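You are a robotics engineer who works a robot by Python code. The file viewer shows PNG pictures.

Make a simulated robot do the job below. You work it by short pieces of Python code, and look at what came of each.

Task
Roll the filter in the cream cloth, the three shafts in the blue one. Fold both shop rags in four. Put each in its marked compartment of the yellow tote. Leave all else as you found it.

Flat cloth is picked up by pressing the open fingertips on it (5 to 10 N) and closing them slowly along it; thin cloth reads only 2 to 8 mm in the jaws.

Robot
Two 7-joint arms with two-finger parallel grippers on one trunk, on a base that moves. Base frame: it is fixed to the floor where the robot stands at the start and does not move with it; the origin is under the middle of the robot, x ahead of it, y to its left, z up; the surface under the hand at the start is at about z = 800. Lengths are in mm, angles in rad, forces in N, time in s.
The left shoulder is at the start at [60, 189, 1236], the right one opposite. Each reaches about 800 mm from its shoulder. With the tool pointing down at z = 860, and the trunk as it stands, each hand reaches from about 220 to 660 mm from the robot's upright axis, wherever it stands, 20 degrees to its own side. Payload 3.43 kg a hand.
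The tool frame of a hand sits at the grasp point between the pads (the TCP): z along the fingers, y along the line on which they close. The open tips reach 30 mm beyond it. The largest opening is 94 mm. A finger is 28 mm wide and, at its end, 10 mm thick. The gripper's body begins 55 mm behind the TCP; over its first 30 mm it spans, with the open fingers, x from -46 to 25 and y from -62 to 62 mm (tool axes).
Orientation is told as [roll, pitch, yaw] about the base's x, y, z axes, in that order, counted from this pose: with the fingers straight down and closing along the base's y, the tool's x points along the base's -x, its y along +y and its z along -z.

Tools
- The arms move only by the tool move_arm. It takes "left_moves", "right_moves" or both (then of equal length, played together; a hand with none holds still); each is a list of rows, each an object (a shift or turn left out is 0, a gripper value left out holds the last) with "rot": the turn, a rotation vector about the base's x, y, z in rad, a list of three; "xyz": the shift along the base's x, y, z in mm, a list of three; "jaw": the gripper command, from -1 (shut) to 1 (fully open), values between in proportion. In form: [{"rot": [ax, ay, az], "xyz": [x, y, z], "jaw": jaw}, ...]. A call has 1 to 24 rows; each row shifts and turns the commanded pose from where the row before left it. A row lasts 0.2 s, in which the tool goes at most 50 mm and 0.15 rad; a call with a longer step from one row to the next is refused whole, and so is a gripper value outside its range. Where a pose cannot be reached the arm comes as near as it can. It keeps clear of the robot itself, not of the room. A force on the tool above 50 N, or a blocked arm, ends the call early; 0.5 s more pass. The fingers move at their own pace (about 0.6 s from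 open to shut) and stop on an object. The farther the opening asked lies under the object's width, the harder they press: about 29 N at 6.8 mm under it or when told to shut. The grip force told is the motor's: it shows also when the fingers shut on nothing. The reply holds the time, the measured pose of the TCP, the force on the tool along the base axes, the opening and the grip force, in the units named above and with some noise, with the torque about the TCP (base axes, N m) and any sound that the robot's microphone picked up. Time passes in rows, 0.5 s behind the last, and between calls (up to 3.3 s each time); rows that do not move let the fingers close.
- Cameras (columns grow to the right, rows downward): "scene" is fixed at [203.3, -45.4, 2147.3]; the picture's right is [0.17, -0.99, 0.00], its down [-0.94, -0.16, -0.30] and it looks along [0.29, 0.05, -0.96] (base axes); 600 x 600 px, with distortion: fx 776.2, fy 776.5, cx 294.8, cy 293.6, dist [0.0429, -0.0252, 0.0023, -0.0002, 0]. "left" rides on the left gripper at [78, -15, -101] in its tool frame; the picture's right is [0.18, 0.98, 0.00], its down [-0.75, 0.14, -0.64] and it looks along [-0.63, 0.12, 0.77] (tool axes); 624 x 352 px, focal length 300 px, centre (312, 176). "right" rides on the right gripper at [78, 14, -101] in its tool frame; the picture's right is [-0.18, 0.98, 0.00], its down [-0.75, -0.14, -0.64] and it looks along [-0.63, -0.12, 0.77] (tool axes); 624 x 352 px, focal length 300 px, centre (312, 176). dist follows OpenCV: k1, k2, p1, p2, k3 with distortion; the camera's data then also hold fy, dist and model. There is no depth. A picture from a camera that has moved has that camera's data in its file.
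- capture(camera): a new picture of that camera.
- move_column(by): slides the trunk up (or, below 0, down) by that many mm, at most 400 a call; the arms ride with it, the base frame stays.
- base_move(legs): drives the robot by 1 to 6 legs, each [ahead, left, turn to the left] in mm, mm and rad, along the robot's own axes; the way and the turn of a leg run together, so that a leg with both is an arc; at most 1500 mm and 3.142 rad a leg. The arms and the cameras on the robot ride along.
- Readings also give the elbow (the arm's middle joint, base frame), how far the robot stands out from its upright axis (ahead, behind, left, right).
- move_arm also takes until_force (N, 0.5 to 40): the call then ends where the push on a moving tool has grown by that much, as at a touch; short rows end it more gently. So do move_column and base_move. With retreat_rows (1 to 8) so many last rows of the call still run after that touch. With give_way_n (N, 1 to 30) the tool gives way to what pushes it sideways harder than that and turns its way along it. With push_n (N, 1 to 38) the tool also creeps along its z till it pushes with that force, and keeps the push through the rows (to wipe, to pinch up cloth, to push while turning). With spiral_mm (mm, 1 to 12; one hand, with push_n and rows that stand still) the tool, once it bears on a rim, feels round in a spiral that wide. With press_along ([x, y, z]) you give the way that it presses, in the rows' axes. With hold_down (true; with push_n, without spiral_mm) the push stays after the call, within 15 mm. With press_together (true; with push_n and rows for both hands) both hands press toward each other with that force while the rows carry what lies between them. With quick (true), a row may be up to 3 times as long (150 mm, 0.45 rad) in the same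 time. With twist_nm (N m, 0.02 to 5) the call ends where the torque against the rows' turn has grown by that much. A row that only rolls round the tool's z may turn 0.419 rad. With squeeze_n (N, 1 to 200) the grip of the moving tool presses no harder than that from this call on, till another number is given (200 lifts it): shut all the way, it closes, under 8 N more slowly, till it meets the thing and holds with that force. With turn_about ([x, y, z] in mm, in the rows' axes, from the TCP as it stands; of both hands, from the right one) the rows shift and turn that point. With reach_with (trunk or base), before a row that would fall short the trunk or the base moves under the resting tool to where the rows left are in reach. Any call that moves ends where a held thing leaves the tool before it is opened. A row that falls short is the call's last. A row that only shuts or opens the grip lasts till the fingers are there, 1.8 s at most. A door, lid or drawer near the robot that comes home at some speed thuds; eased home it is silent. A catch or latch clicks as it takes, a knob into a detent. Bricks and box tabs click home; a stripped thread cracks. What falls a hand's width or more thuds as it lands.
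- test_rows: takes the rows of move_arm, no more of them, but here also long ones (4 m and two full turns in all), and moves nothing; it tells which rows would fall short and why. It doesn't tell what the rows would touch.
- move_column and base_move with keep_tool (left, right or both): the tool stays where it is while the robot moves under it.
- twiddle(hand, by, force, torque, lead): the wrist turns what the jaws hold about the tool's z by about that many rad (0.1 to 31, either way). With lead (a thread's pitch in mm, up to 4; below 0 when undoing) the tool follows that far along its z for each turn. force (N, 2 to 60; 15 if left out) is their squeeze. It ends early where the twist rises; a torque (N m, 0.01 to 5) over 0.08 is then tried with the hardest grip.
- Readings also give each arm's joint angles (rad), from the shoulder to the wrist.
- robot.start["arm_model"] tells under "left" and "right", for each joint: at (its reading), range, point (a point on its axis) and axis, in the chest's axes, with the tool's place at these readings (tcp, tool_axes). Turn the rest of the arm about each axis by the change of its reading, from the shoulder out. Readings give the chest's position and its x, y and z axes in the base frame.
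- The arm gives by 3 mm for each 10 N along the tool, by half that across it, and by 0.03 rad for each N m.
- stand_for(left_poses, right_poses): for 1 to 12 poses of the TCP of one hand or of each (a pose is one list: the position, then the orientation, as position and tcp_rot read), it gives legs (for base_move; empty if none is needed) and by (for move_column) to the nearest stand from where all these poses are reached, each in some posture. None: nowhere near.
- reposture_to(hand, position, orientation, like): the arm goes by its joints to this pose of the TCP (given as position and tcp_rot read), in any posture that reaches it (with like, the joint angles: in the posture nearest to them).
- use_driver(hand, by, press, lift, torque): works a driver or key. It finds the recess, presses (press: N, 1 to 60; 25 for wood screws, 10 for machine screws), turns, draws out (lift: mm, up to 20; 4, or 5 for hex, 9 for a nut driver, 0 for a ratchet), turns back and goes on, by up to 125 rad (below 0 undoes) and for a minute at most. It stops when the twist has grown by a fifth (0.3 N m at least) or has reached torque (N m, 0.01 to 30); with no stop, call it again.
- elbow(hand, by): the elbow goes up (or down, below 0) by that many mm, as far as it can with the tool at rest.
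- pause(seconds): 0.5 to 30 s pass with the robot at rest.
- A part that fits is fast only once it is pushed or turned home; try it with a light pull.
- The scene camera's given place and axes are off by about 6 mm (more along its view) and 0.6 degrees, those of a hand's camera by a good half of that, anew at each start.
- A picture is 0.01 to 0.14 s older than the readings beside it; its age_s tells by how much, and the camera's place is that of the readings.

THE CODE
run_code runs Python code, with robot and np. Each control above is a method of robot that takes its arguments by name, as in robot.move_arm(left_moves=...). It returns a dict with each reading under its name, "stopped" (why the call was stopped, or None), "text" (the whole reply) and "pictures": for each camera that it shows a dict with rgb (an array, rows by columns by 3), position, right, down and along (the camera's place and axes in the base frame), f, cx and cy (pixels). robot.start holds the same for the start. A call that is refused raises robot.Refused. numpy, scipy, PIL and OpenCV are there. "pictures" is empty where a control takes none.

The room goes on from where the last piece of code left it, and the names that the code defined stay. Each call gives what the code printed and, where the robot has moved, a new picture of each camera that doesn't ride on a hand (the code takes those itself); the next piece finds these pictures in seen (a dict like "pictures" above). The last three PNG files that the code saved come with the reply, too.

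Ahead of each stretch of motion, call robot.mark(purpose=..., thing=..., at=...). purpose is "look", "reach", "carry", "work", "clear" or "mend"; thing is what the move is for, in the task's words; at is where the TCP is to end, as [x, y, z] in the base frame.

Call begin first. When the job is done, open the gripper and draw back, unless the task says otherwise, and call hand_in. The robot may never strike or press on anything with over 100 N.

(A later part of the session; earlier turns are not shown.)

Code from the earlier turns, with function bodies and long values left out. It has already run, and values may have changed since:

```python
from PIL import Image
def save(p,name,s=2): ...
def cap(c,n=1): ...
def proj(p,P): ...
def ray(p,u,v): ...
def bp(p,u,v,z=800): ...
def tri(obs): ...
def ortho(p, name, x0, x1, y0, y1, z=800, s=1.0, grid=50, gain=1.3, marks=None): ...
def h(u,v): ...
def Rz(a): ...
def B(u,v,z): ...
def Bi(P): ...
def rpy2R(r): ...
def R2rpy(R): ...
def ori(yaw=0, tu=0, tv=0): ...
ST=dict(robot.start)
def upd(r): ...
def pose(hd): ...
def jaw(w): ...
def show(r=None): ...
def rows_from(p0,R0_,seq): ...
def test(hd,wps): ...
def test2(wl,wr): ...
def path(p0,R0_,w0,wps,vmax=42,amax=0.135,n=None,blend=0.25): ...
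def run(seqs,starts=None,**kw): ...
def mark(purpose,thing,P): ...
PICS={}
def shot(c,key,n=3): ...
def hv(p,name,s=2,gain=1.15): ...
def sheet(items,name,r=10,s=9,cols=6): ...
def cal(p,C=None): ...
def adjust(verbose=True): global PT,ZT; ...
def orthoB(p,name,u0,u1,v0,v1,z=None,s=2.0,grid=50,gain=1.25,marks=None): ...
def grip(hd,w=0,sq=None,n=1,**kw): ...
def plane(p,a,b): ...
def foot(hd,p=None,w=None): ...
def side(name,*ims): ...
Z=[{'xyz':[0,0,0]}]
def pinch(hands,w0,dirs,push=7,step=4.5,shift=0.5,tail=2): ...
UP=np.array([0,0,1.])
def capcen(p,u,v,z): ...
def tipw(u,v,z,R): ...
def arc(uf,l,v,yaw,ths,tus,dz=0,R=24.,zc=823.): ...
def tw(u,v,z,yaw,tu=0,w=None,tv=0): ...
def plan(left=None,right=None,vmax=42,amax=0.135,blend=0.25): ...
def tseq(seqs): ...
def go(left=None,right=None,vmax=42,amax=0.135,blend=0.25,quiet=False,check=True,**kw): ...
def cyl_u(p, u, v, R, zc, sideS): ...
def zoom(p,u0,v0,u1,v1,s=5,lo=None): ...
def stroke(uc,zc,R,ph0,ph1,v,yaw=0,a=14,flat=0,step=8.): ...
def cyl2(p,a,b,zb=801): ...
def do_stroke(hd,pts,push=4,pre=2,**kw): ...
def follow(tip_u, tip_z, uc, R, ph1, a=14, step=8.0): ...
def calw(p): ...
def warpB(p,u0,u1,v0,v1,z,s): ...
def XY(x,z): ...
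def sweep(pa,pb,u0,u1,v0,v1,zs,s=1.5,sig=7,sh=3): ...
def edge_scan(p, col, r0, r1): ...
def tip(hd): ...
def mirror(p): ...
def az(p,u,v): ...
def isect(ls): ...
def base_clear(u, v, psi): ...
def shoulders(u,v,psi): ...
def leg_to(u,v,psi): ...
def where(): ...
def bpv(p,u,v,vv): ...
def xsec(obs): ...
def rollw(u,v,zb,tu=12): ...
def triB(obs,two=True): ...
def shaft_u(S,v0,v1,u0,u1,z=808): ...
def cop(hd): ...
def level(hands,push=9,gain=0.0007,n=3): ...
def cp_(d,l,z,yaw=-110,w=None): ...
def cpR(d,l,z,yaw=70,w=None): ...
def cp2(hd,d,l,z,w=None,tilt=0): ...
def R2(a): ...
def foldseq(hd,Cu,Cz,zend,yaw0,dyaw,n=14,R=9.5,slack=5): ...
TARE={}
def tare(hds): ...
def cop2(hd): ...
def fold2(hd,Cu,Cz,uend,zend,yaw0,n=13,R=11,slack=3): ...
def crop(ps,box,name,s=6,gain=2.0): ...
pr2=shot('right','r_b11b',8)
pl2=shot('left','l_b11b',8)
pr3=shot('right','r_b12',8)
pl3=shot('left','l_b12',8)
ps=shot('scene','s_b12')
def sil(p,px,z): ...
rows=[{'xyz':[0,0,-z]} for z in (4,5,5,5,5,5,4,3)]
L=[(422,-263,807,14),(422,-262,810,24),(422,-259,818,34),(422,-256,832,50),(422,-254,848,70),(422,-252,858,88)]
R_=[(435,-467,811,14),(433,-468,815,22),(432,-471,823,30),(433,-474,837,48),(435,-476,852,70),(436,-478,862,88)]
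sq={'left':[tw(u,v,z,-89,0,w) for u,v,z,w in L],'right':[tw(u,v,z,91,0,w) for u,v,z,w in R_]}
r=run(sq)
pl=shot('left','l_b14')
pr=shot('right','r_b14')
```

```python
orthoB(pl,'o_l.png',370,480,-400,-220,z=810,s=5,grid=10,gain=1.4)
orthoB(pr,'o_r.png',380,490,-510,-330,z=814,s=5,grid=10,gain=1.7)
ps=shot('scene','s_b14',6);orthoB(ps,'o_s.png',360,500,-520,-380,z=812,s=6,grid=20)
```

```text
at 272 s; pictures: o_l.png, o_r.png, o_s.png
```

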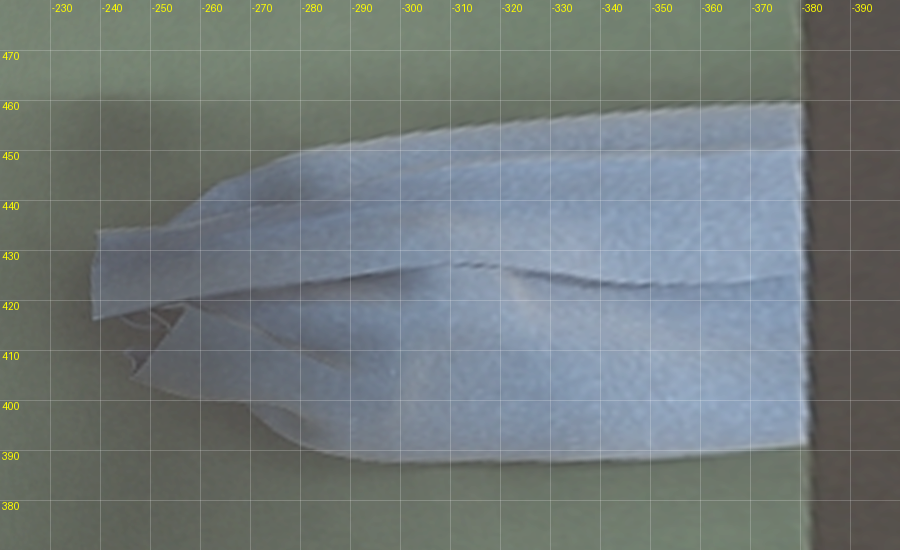

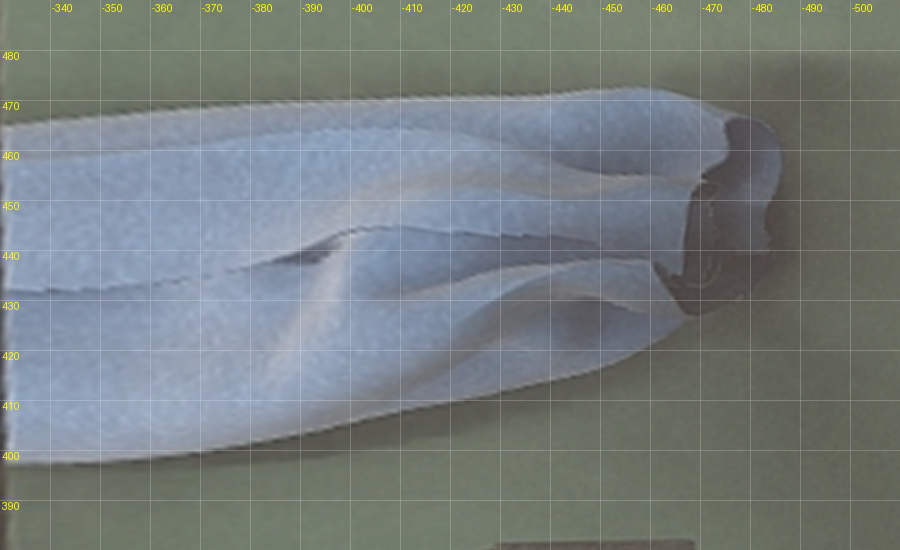

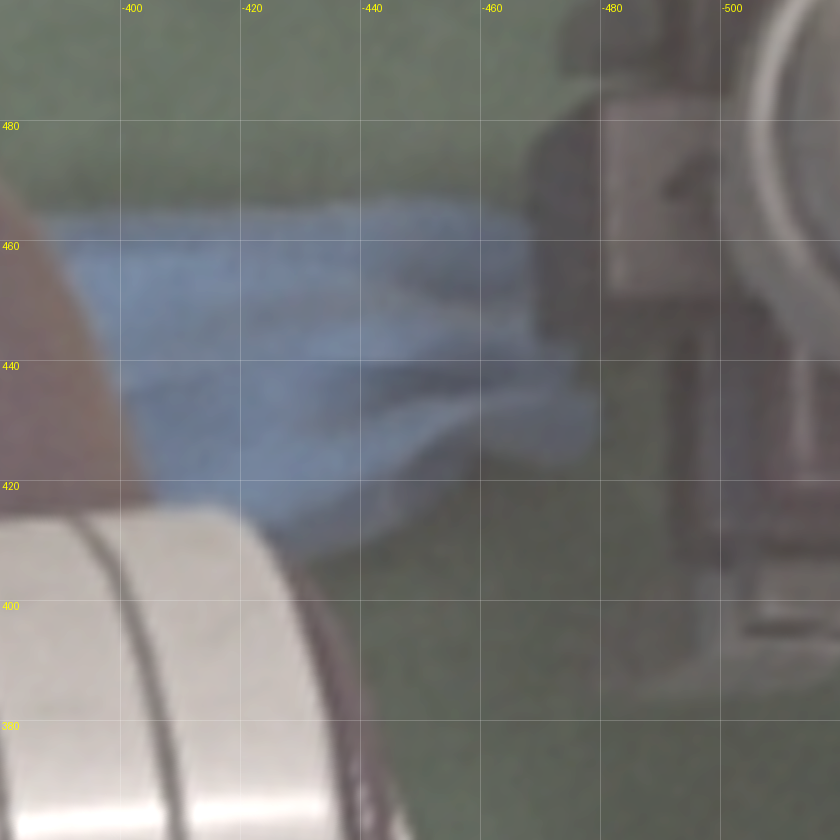

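```python
wl=[tw(424,-225,862,-88,0,88,-12),tw(422,-195,850,-86,0,88,-25)]
wr=[tw(435,-440,862,92,1,90),tw(433.5,-385,852,94,2,90),tw(433.3,-367,836,94,2,88),tw(433.3,-367,812,94,2,86)]
mark('reach','middle of the blue roll',wr[-1][0])
go(left=wl,right=wr,vmax=26)
pl=shot('left','l_b15');pr=shot('right','r_b15');hv(pl,'hl.png',gain=1.3);hv(pr,'hr.png',gain=1.6);print(tip('left'),tip('right'))
```

```text
t 273.8 stopped None
  left uvz [ 422.2 -182.6  877.2] rpy [ -1.9 -24.5 -85.6] F [-1.1 -0.   0.8] w 87.6 g 0.1
  right uvz [ 432.2 -366.9  842. ] rpy [-1.8  0.5 94.2] F [ 0.5 -0.5  0.7] w 85.3 g 0.0
  > left joints allow a turn about the tool's z of: [0.698, -5.411]
  > right joints allow a turn about the tool's z of: [3.84, -2.094]
[ 422.17580134 -195.09594234  849.92093001] [ 433.16271039 -367.09653481  812.01562825]
at 274 s; pictures: scene, hl.png, hr.png
```

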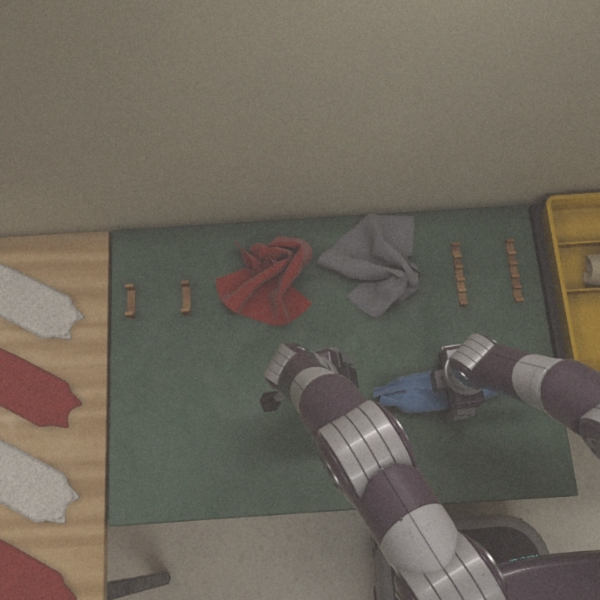

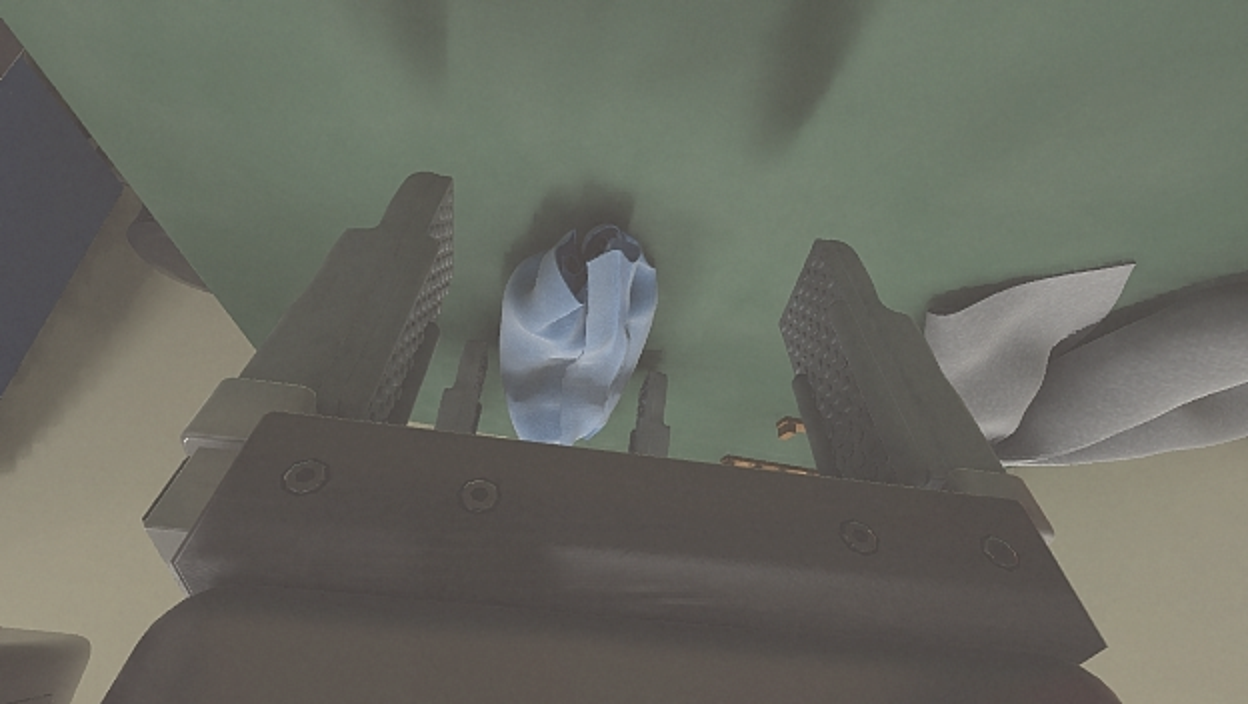

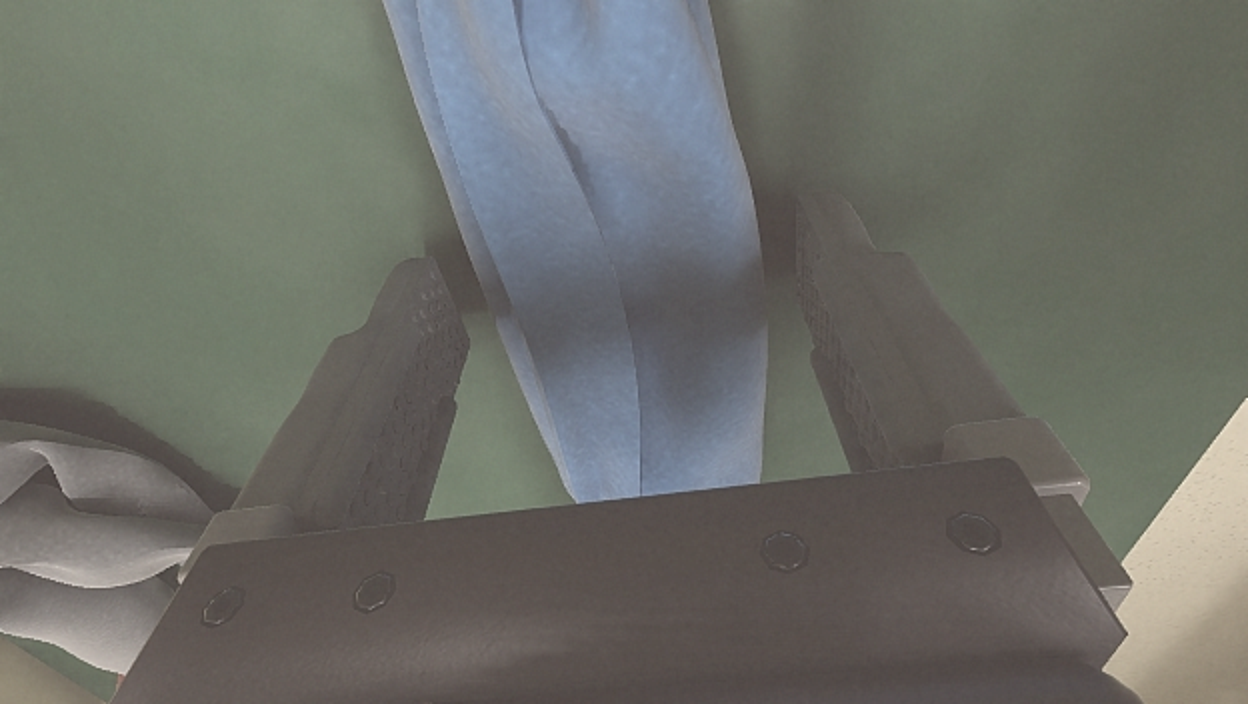

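```python
tare(['right']);print(TARE['right'])
zs=[807,804,803.3,803.0,802.8,802.6,802.4,802.3];ws=[82,77,70,63,57,51,45,0]
sq={'right':[tw(433.3,-367,z,94,2,w) for z,w in zip(zs,ws)]+[tw(433.3,-367,802.3,94,2,0)]*3}
mark('work','grip the blue roll round the shafts',sq['right'][-1][0])
r=run(sq);show(r)
pl=shot('left','l_b16');pr=shot('right','r_b16');hv(pl,'hl.png',gain=1.3);hv(pr,'hr.png',gain=1.6);print(tip('right'))
```

```text
(array([ 0.6, -0.4,  0.7]), array([0.05, 0.07, 0.  ]))
t 282.1 stopped None
  left uvz [ 422.2 -182.5  877.1] rpy [ -1.9 -24.5 -85.6] F [-1.1 -0.   0.6] w 87.6 g 0.1
  right uvz [ 432.3 -366.4  833.2] rpy [-2.1 -0.2 94.3] F [ 0.1 -0.2  3.4] w 48.9 g 28.6
  > right joints allow a turn about the tool's z of: [3.84, -2.094]
[ 433.40214542 -366.23839064  803.21957281]
at 283 s; pictures: scene, hl.png, hr.png
```

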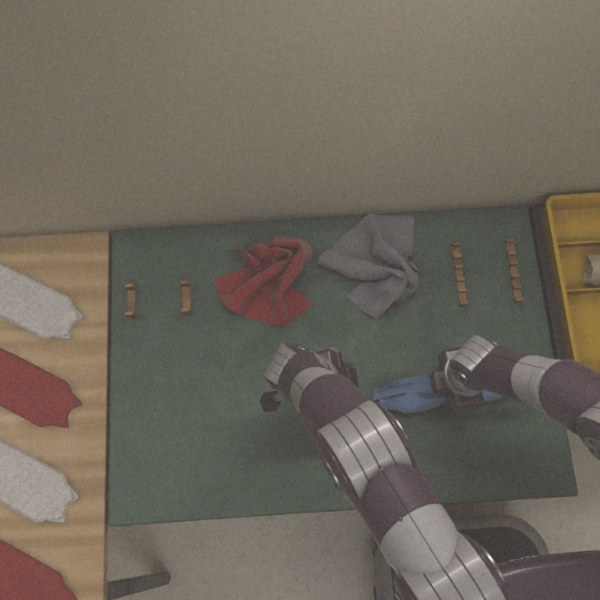

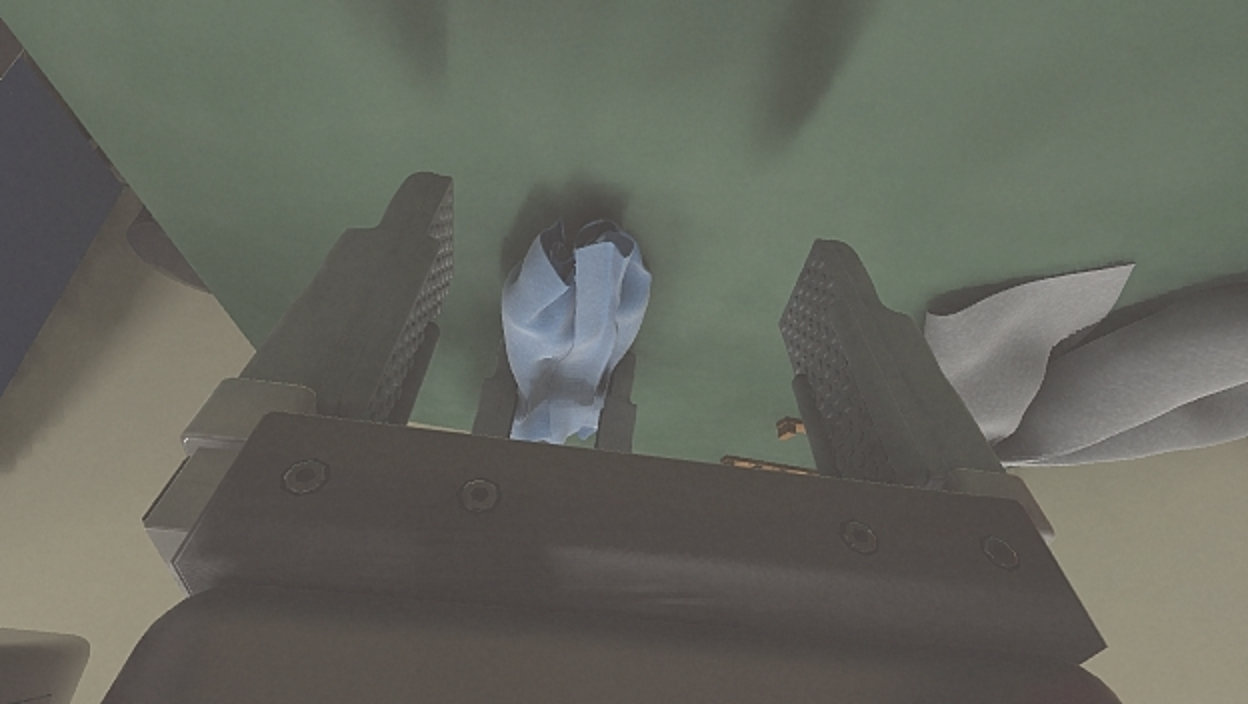

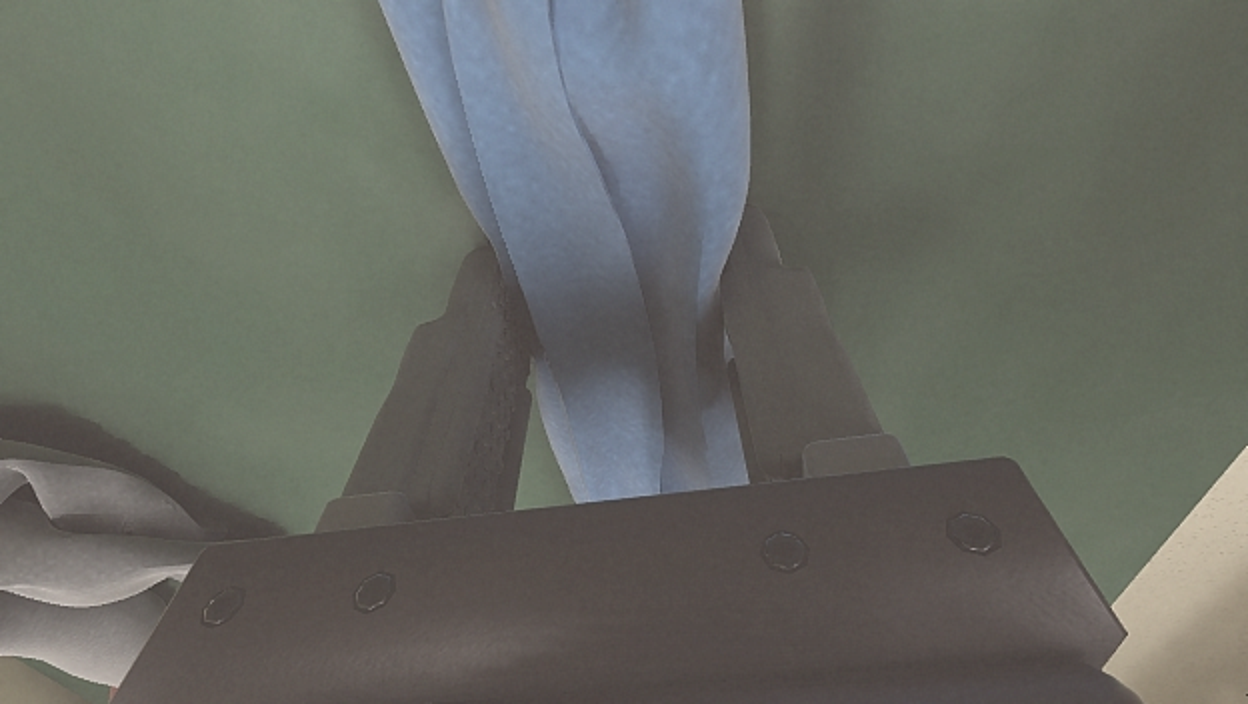

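```python
mark('carry','blue roll with the three shafts',pose('right')[0]+UP*8)
r=upd(robot.move_arm(right_moves=[{'xyz':[0,0,z]} for z in(1.5,2,2,2,1)]+Z*3));show(r);print(ST['right_mean force'],ST['right_moment'],TARE['right'])
pl=shot('left','l_b17');pr=shot('right','r_b17');hv(pl,'hl.png',gain=1.3);hv(pr,'hr.png',gain=1.6);print(tip('right'))
```

```text
t 284.7 stopped None
  left uvz [ 422.2 -182.5  877.2] rpy [ -1.9 -24.5 -85.6] F [-1.5 -0.1  0.9] w 87.6 g 0.0
  right uvz [ 432.3 -366.2  840.4] rpy [-2.  -0.2 94.3] F [-0.3 -0.8  0. ] w 48.1 g 26.0
  > right joints allow a turn about the tool's z of: [3.84, -2.094]
[-0.15, -0.84, -0.15] [-0.05, 0.1, -0.01] (array([ 0.6, -0.4,  0.7]), array([0.05, 0.07, 0.  ]))
[ 433.32150917 -366.02284337  810.41850804]
at 285 s; pictures: scene, hl.png, hr.png
```

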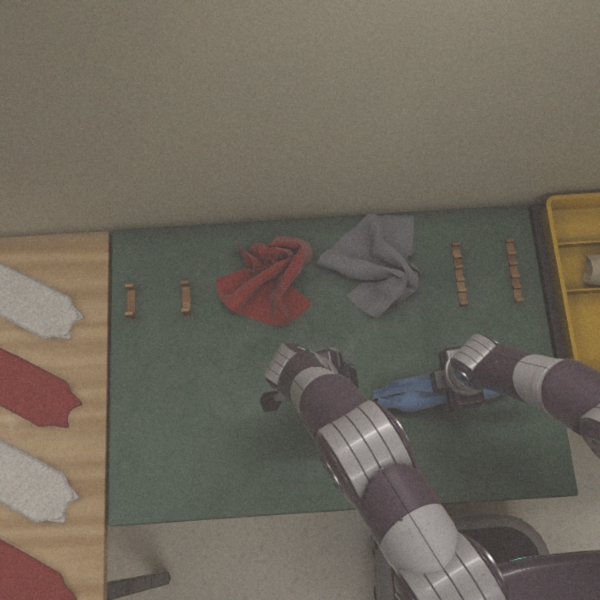

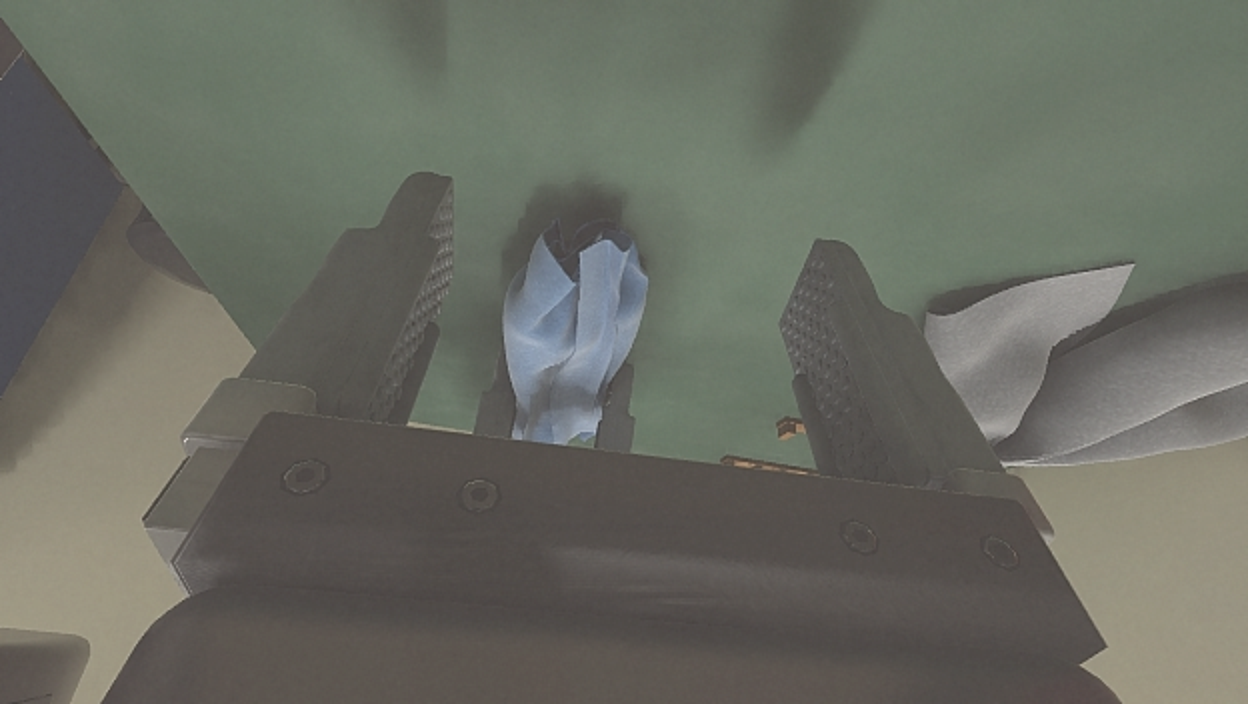

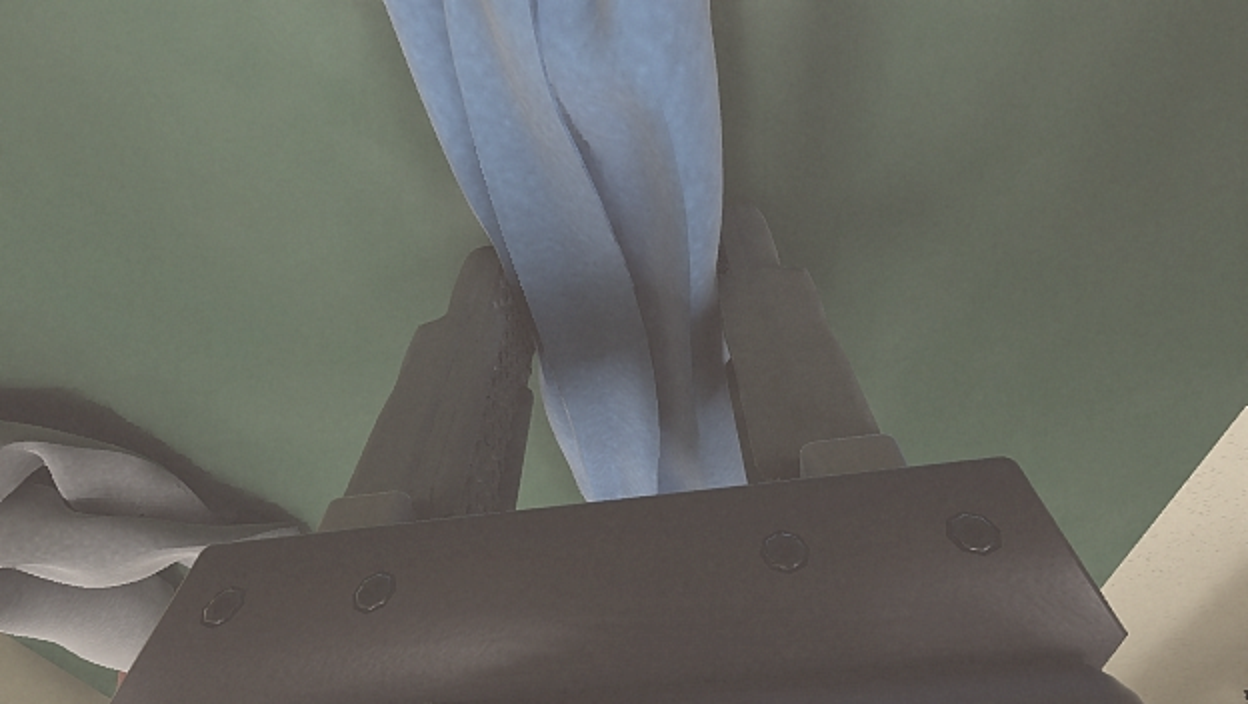

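```python
mark('mend','bunch the shafts inside the blue roll',pose('right')[0]-UP*7)
sq={'right':[tw(433.3,-366.3,809.3,94.3,1.2,55),tw(433.3,-366.3,808.3,94.3,0.6,0)]}
r=run(sq);show(r);print(tip('right'))
r=upd(robot.move_arm(right_moves=[{'xyz':[0,0,-z]} for z in(1.5,1.5,1.5,1.5)]+Z*3));show(r);print(ST['right_mean force'],tip('right'))
pl=shot('left','l_b18');pr=shot('right','r_b18');hv(pl,'hl.png',gain=1.3);hv(pr,'hr.png',gain=1.6)
```

```text
t 286.1 stopped None
  left uvz [ 422.  -182.5  877.2] rpy [ -1.9 -24.5 -85.6] F [-1.1 -0.   0.8] w 87.6 g 0.0
  right uvz [ 433.6 -366.   840.8] rpy [-0.5  0.2 94.3] F [-0.2  1.1  5.6] w 48.4 g 26.9
  > right joints allow a turn about the tool's z of: [3.84, -1.92]
[ 433.84288369 -366.08303775  810.80145498]
t 287.8 stopped None
  left uvz [ 422.2 -182.5  877.2] rpy [ -1.9 -24.5 -85.6] F [-1.3 -0.1  0.7] w 87.6 g 0.0
  right uvz [ 433.4 -366.8  833.6] rpy [-0.9  0.3 94.2] F [ 1.1 -0.2  3.8] w 33.3 g 29.1
  > right joints allow a turn about the tool's z of: [3.84, -1.92]
[0.78, 0.13, 3.18] [ 433.86820954 -366.87635778  803.60421487]
at 288 s; pictures: scene, hl.png, hr.png
```

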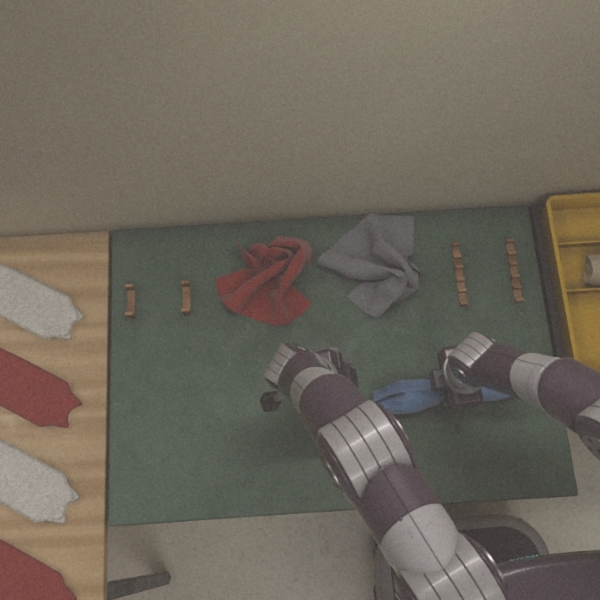

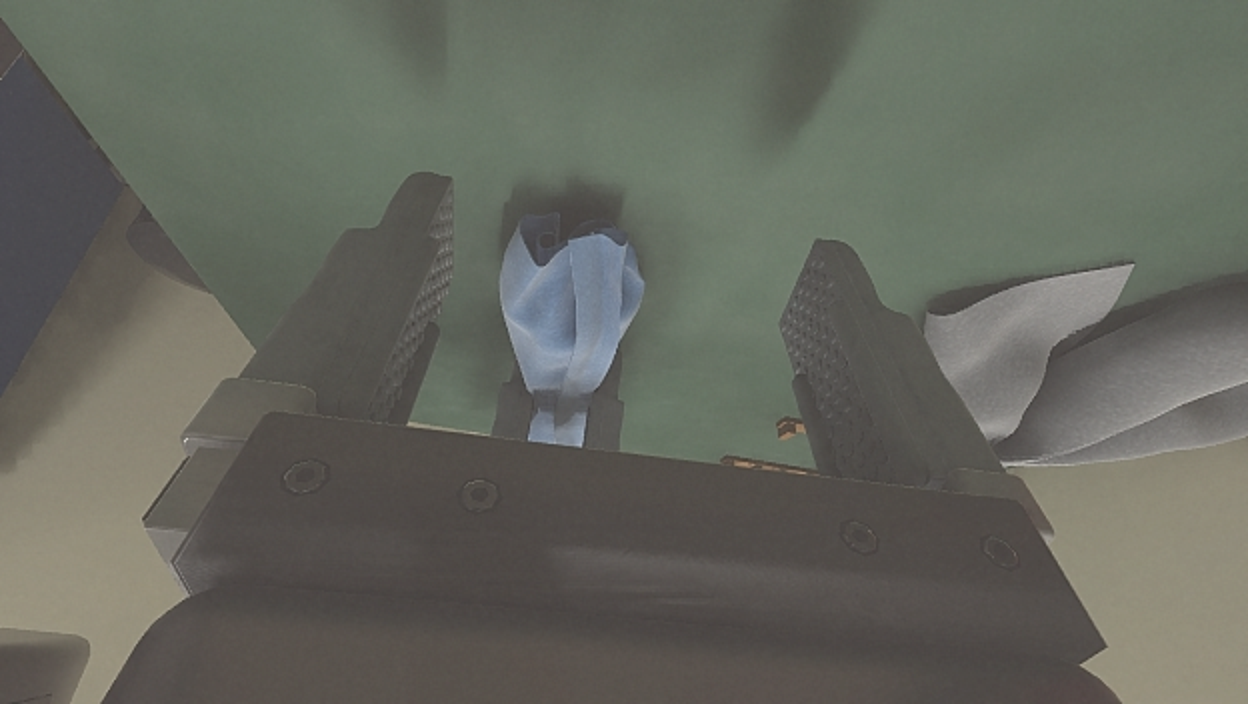

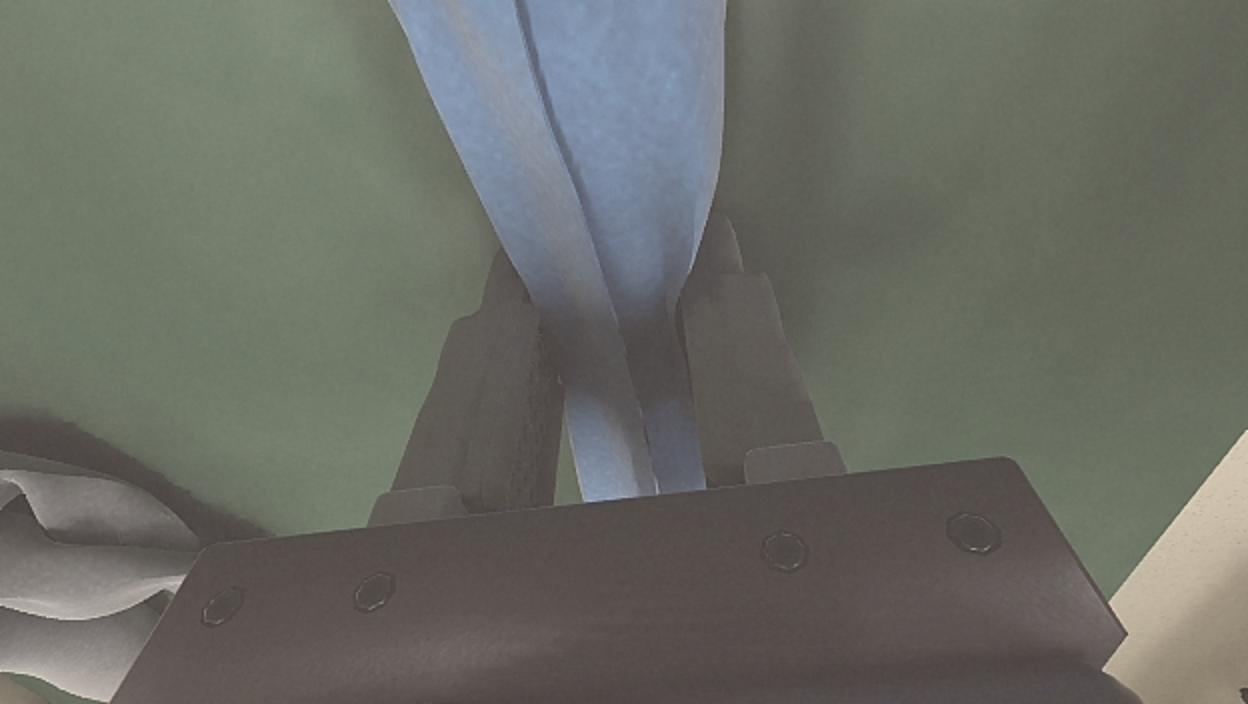

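```python
mark('carry','blue roll with the three shafts',pose('right')[0]+UP*22)
for zz in ((2,2.5,2.5,2),(2,2.5,2.5,2),(2.5,2.5,2)):
    r=upd(robot.move_arm(right_moves=[{'xyz':[0,0,z]} for z in zz]+Z*2));print(tip('right').round(1),ST['right_width'],ST['right_finger_force'],ST['right_force'],ST['right_moment'])
    if ST['right_width']<14: break
pl=shot('left','l_b19');pr=shot('right','r_b19');hv(pl,'hl.png',gain=1.3);hv(pr,'hr.png',gain=1.6)
```

```text
[ 433.5 -366.1  813. ] 30.7 28.0 [-0.4, -0.6, 3.4] [0.02, 0.12, 0.01]
[ 433.4 -366.6  820.2] 19.2 29.2 [1.2, 0.2, -1.8] [0.07, 0.03, -0.01]
[ 433.2 -366.9  826.6] 19.0 29.3 [0.5, -0.2, -2.8] [0.03, 0.06, -0.01]
at 292 s; pictures: scene, hl.png, hr.png
```

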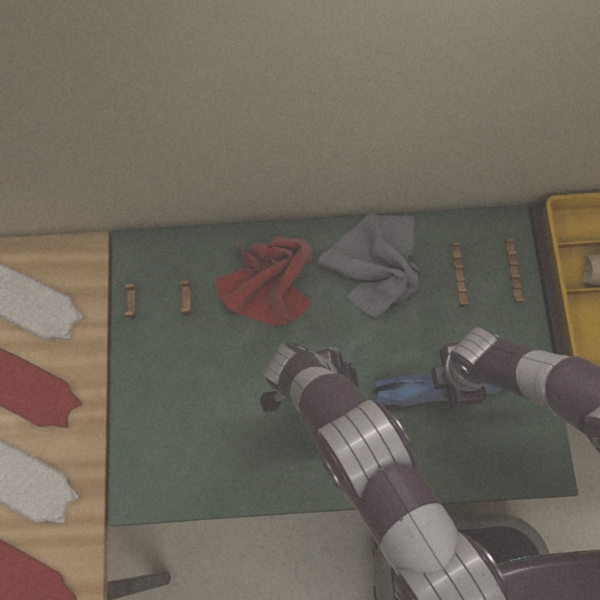

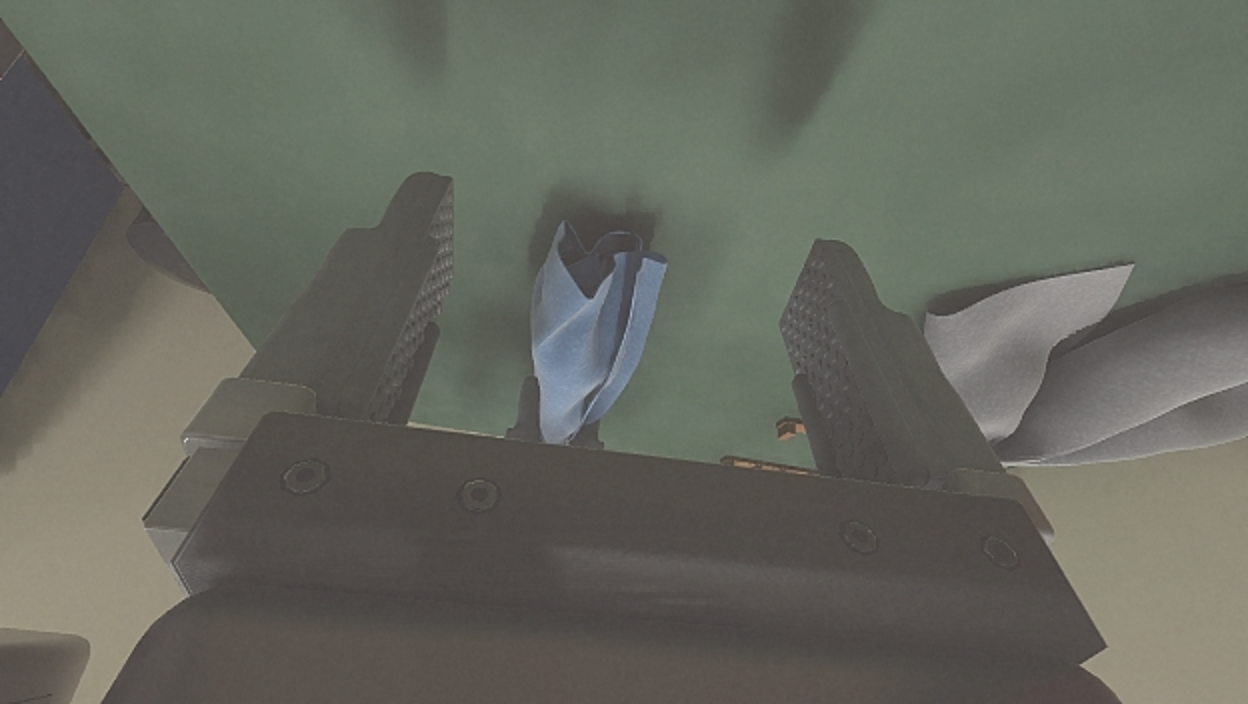

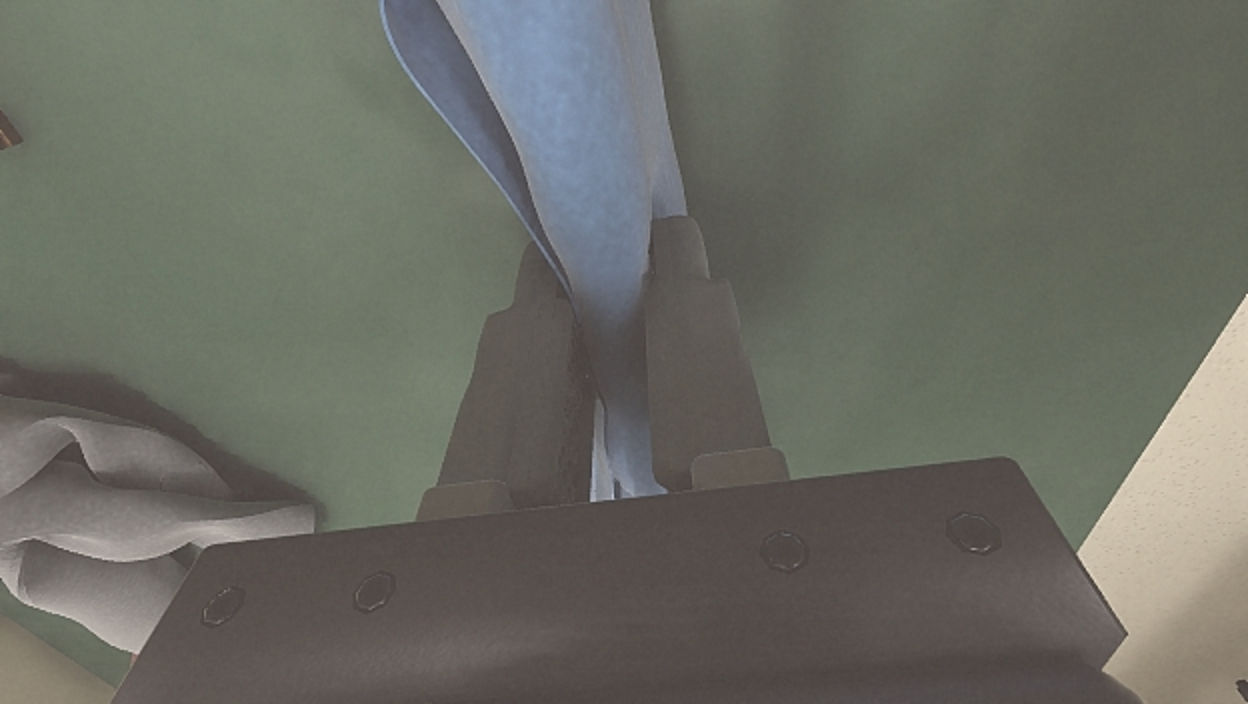

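```python
for zz in ((2,3,2),(2,3,2),(2,3,2)):
    r=upd(robot.move_arm(right_moves=[{'xyz':[0,0,z]} for z in zz]+Z*2));print(tip('right').round(1),ST['right_width'],ST['right_finger_force'],ST['right_force'],ST['right_moment'])
    if ST['right_width']<14 or ST['right_force'][2]<-6.3: break
pl=shot('left','l_b20');pr=shot('right','r_b20');hv(pl,'hl.png',gain=1.3);hv(pr,'hr.png',gain=1.6)
```

```text
[ 433.1 -366.1  832.1] 19.0 29.4 [0.7, -0.3, -6.9] [0.04, 0.08, -0.01]
at 293 s; pictures: scene, hl.png, hr.png
```

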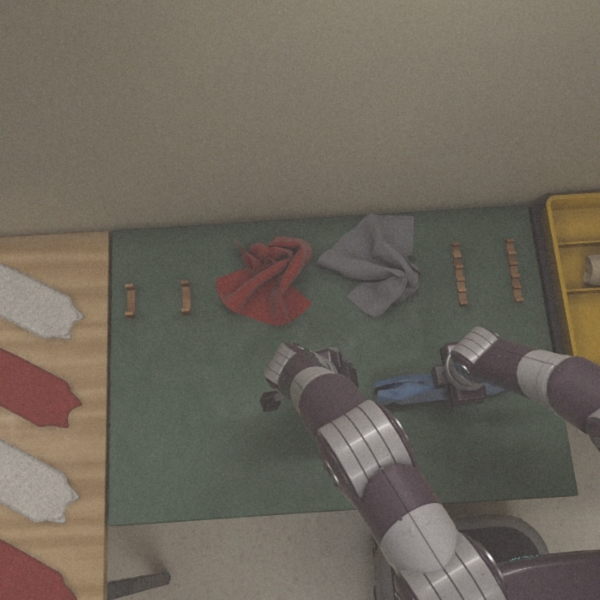

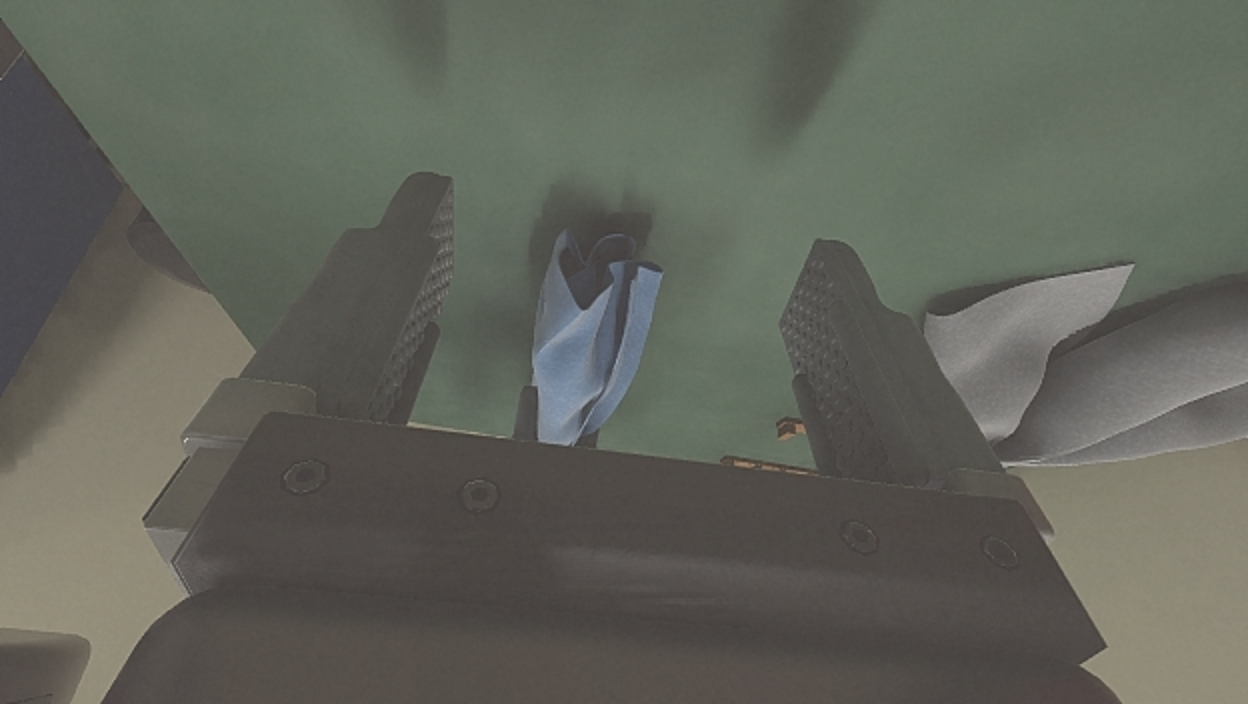

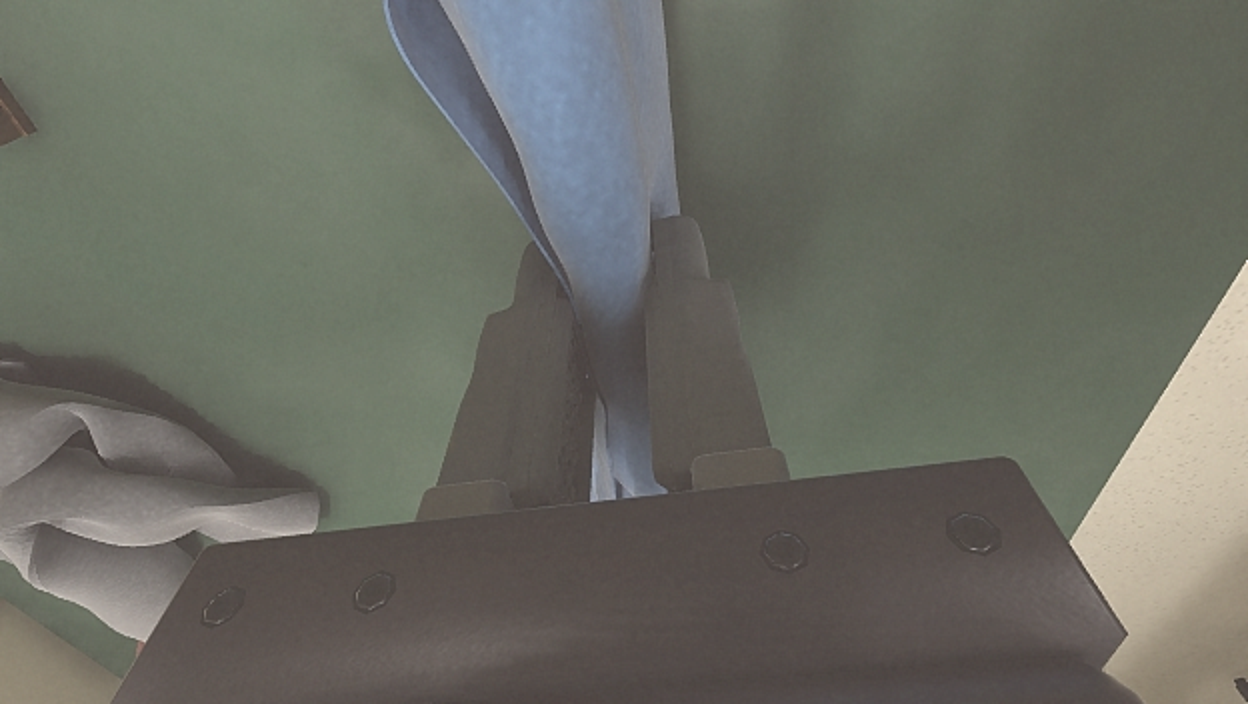

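```python
for tu in (12,15,18,21):
    W=[tw(436,-370,870,94,1),tw(470,-430,905,93,3),tw(600,-640,912,91,tu*0.6),tw(700,-752,903,90,tu),tw(716,-763,868,90,tu),tw(716,-763,812,90,tu)]
    print(tu,tseq(plan(right=W,vmax=60))[:300])
print([k for k in PICS.keys()])
```

```text
12 right hand would fall short: row 10, 11, 12 (row 10: joint 6 at its end (1 is at the shoulder); short by 18.0 mm and 0.0 rad; no clear posture reaches the last pose from here; it does with the base 100.0 mm ahead and 0.0 to the left; it does with the tool turned by [0.122, -0.506, 0.0] rad about the
15 right hand would fall short: row 11, 12 (row 11: joint 6 at its end (1 is at the shoulder); short by 25.0 mm and 0.0 rad; no clear posture reaches the last pose from here; it does with the base 100.0 mm ahead and 0.0 to the left; it does with the tool turned by [0.122, -0.506, 0.0] rad about the bas
18 right hand would fall short: row 12 (row 12: joint 6 at its end (1 is at the shoulder); short by 25.0 mm and 0.0 rad; the last pose is in reach with the trunk moved by -50.0 mm; with reach_with the robot looks for a place from which the rows are in reach)
21 every row is in reach
['S0', 'L0', 'R0', 'L1', 'S1', 'L2', 'L3', 'L4', 'L5', 'S2', 'L6', 'R6', 'S3', 'L7', 'R7', 'L8', 'R8', 'L9', 'R9', 'L10', 'R10', 'S4', 'L11', 'R11', 'S5', 'L12', 'R12', 'L13', 'R13', 'R14', 'R15', 'R16', 'L16', 'R17', 'L17', 'S6', 'L18', 'R18', 'R19', 'L19', 'R20', 'R21', 'R22', 'L22', 'R23', 'S7', 'R24', 'L24', 'R25', 'L25', 'R26', 'L26', 'L27', 'R27', 'R28', 'L28', 'R29', 'L29', 'R30', 'L30', 'R31', 'L31', 'S8', 'R32', 'R33', 'R34', 'R35', 'R36', 'S9', 'R37', 'R38', 'R39', 'R40', 'R41', 'S10', 'R42', 'R43', 'R44', 'R45', 'R46', 'L46', 'L47', 'R47', 'R48', 'L49', 'R49', 'R50', 'L50', 'S11', 'R51', 'L51', 'L52', 'R52', 'S12',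 'L53', 'L54', 'L55', 'L56', 'R57', 'L57', 's_b0', 'l_b0', 'r_b0', 'l_b1', 'r_b1', 'r_b2', 'r_b3', 'l_b4', 'r_b4', 's_b4', 'l_b5', 'r_b5', 'l_b6', 'r_b6', 's_b6', 'l_b7', 'r_b7', 'l_b8', 'r_b8', 's_b8', 'l_b9', 'r_b9', 's_b9', 'l_b10', 'r_b10', 'l_b11', 'r_b11', 's_b11', 'r_b11b', 'l_b11b', 'r_b12', 'l_b12', 's_b12', 'r_b13', 'l_b13', 'l_b14', 'r_b14', 's_b14', 'l_b15', 'r_b15', 'l_b16', 'r_b16', 'l_b17', 'r_b17', 'l_b18', 'r_b18', 'l_b19', 'r_b19', 'l_b20', 'r_b20']
at 293 s; pictures: scene
```

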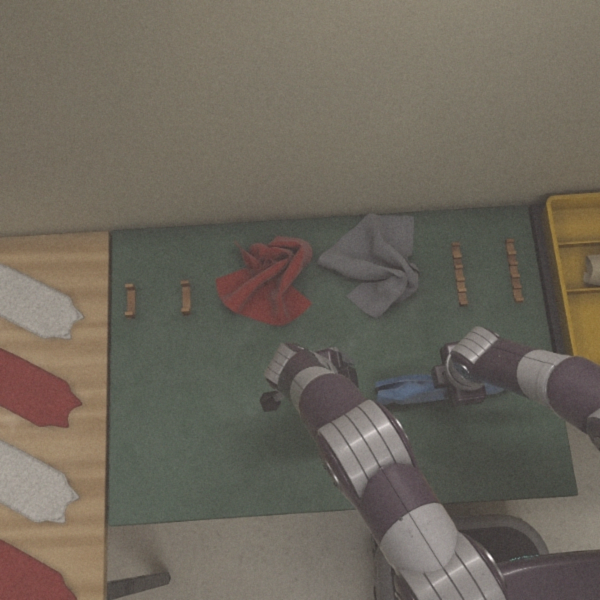

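```python
mark('carry','blue roll to the SHAFTS compartment',tw(712,-760,895,90,21)[0])
r=upd(robot.move_arm(right_moves=[{'xyz':[0,0,z]} for z in (2,4,5,4,2)]+Z*3));print(tip('right').round(1),ST['right_width'],ST['right_mean force'],ST['right_moment'])
if ST['right_mean force'][2]<-6.2 and ST['right_width']>17:
    t=tip('right')
    W=[(t[0]+2,t[1]-2,858,94.2,1),(445,-385,885,94,2),(475,-435,904,93.5,4),(600,-630,912,91.5,13),(690,-738,910,90.3,19.5),(710,-760,902,90,21),(712,-762,895,90,21)]
    P=np.array([[*t,94.2,0.9]]+W);s=np.r_[0,np.cumsum(np.linalg.norm(np.diff(P[:,:3],axis=0),axis=1))]
    n=24;prof=np.minimum(np.minimum(np.arange(1,n+1)-0.3,np.arange(n,0,-1)-0.5),7);ss=np.cumsum(prof)/prof.sum()*s[-1]
    sq={'right':[tw(*[np.interp(x,s,P[:,k]) for k in range(5)]) for x in ss]};print(tseq(sq),np.diff(ss).max())
    r=run(sq);show(r)
pr=shot('right','r_b21');hv(pr,'hr.png',gain=1.5);print(tip('right'))
```

```text
[ 433.5 -366.8  851.7] 19.0 [0.42, -0.13, -7.3] [0.01, 0.06, -0.01]
every row is in reach 29.758316999033127
t 301.1 stopped None
  left uvz [ 422.9 -183.3  877.2] rpy [ -1.9 -24.4 -85.5] F [-1.2 -0.   0.6] w 87.6 g 0.1
  right uvz [ 701.2 -762.3  923. ] rpy [-21.   -0.3  90.3] F [ 0.4 -0.6 -6.8] w 19.0 g 29.6
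  > right joints allow a turn about the tool's z of: [4.712, -1.047]
[ 711.98530001 -762.12149998  894.99811018]
at 301 s; pictures: scene, hr.png
```

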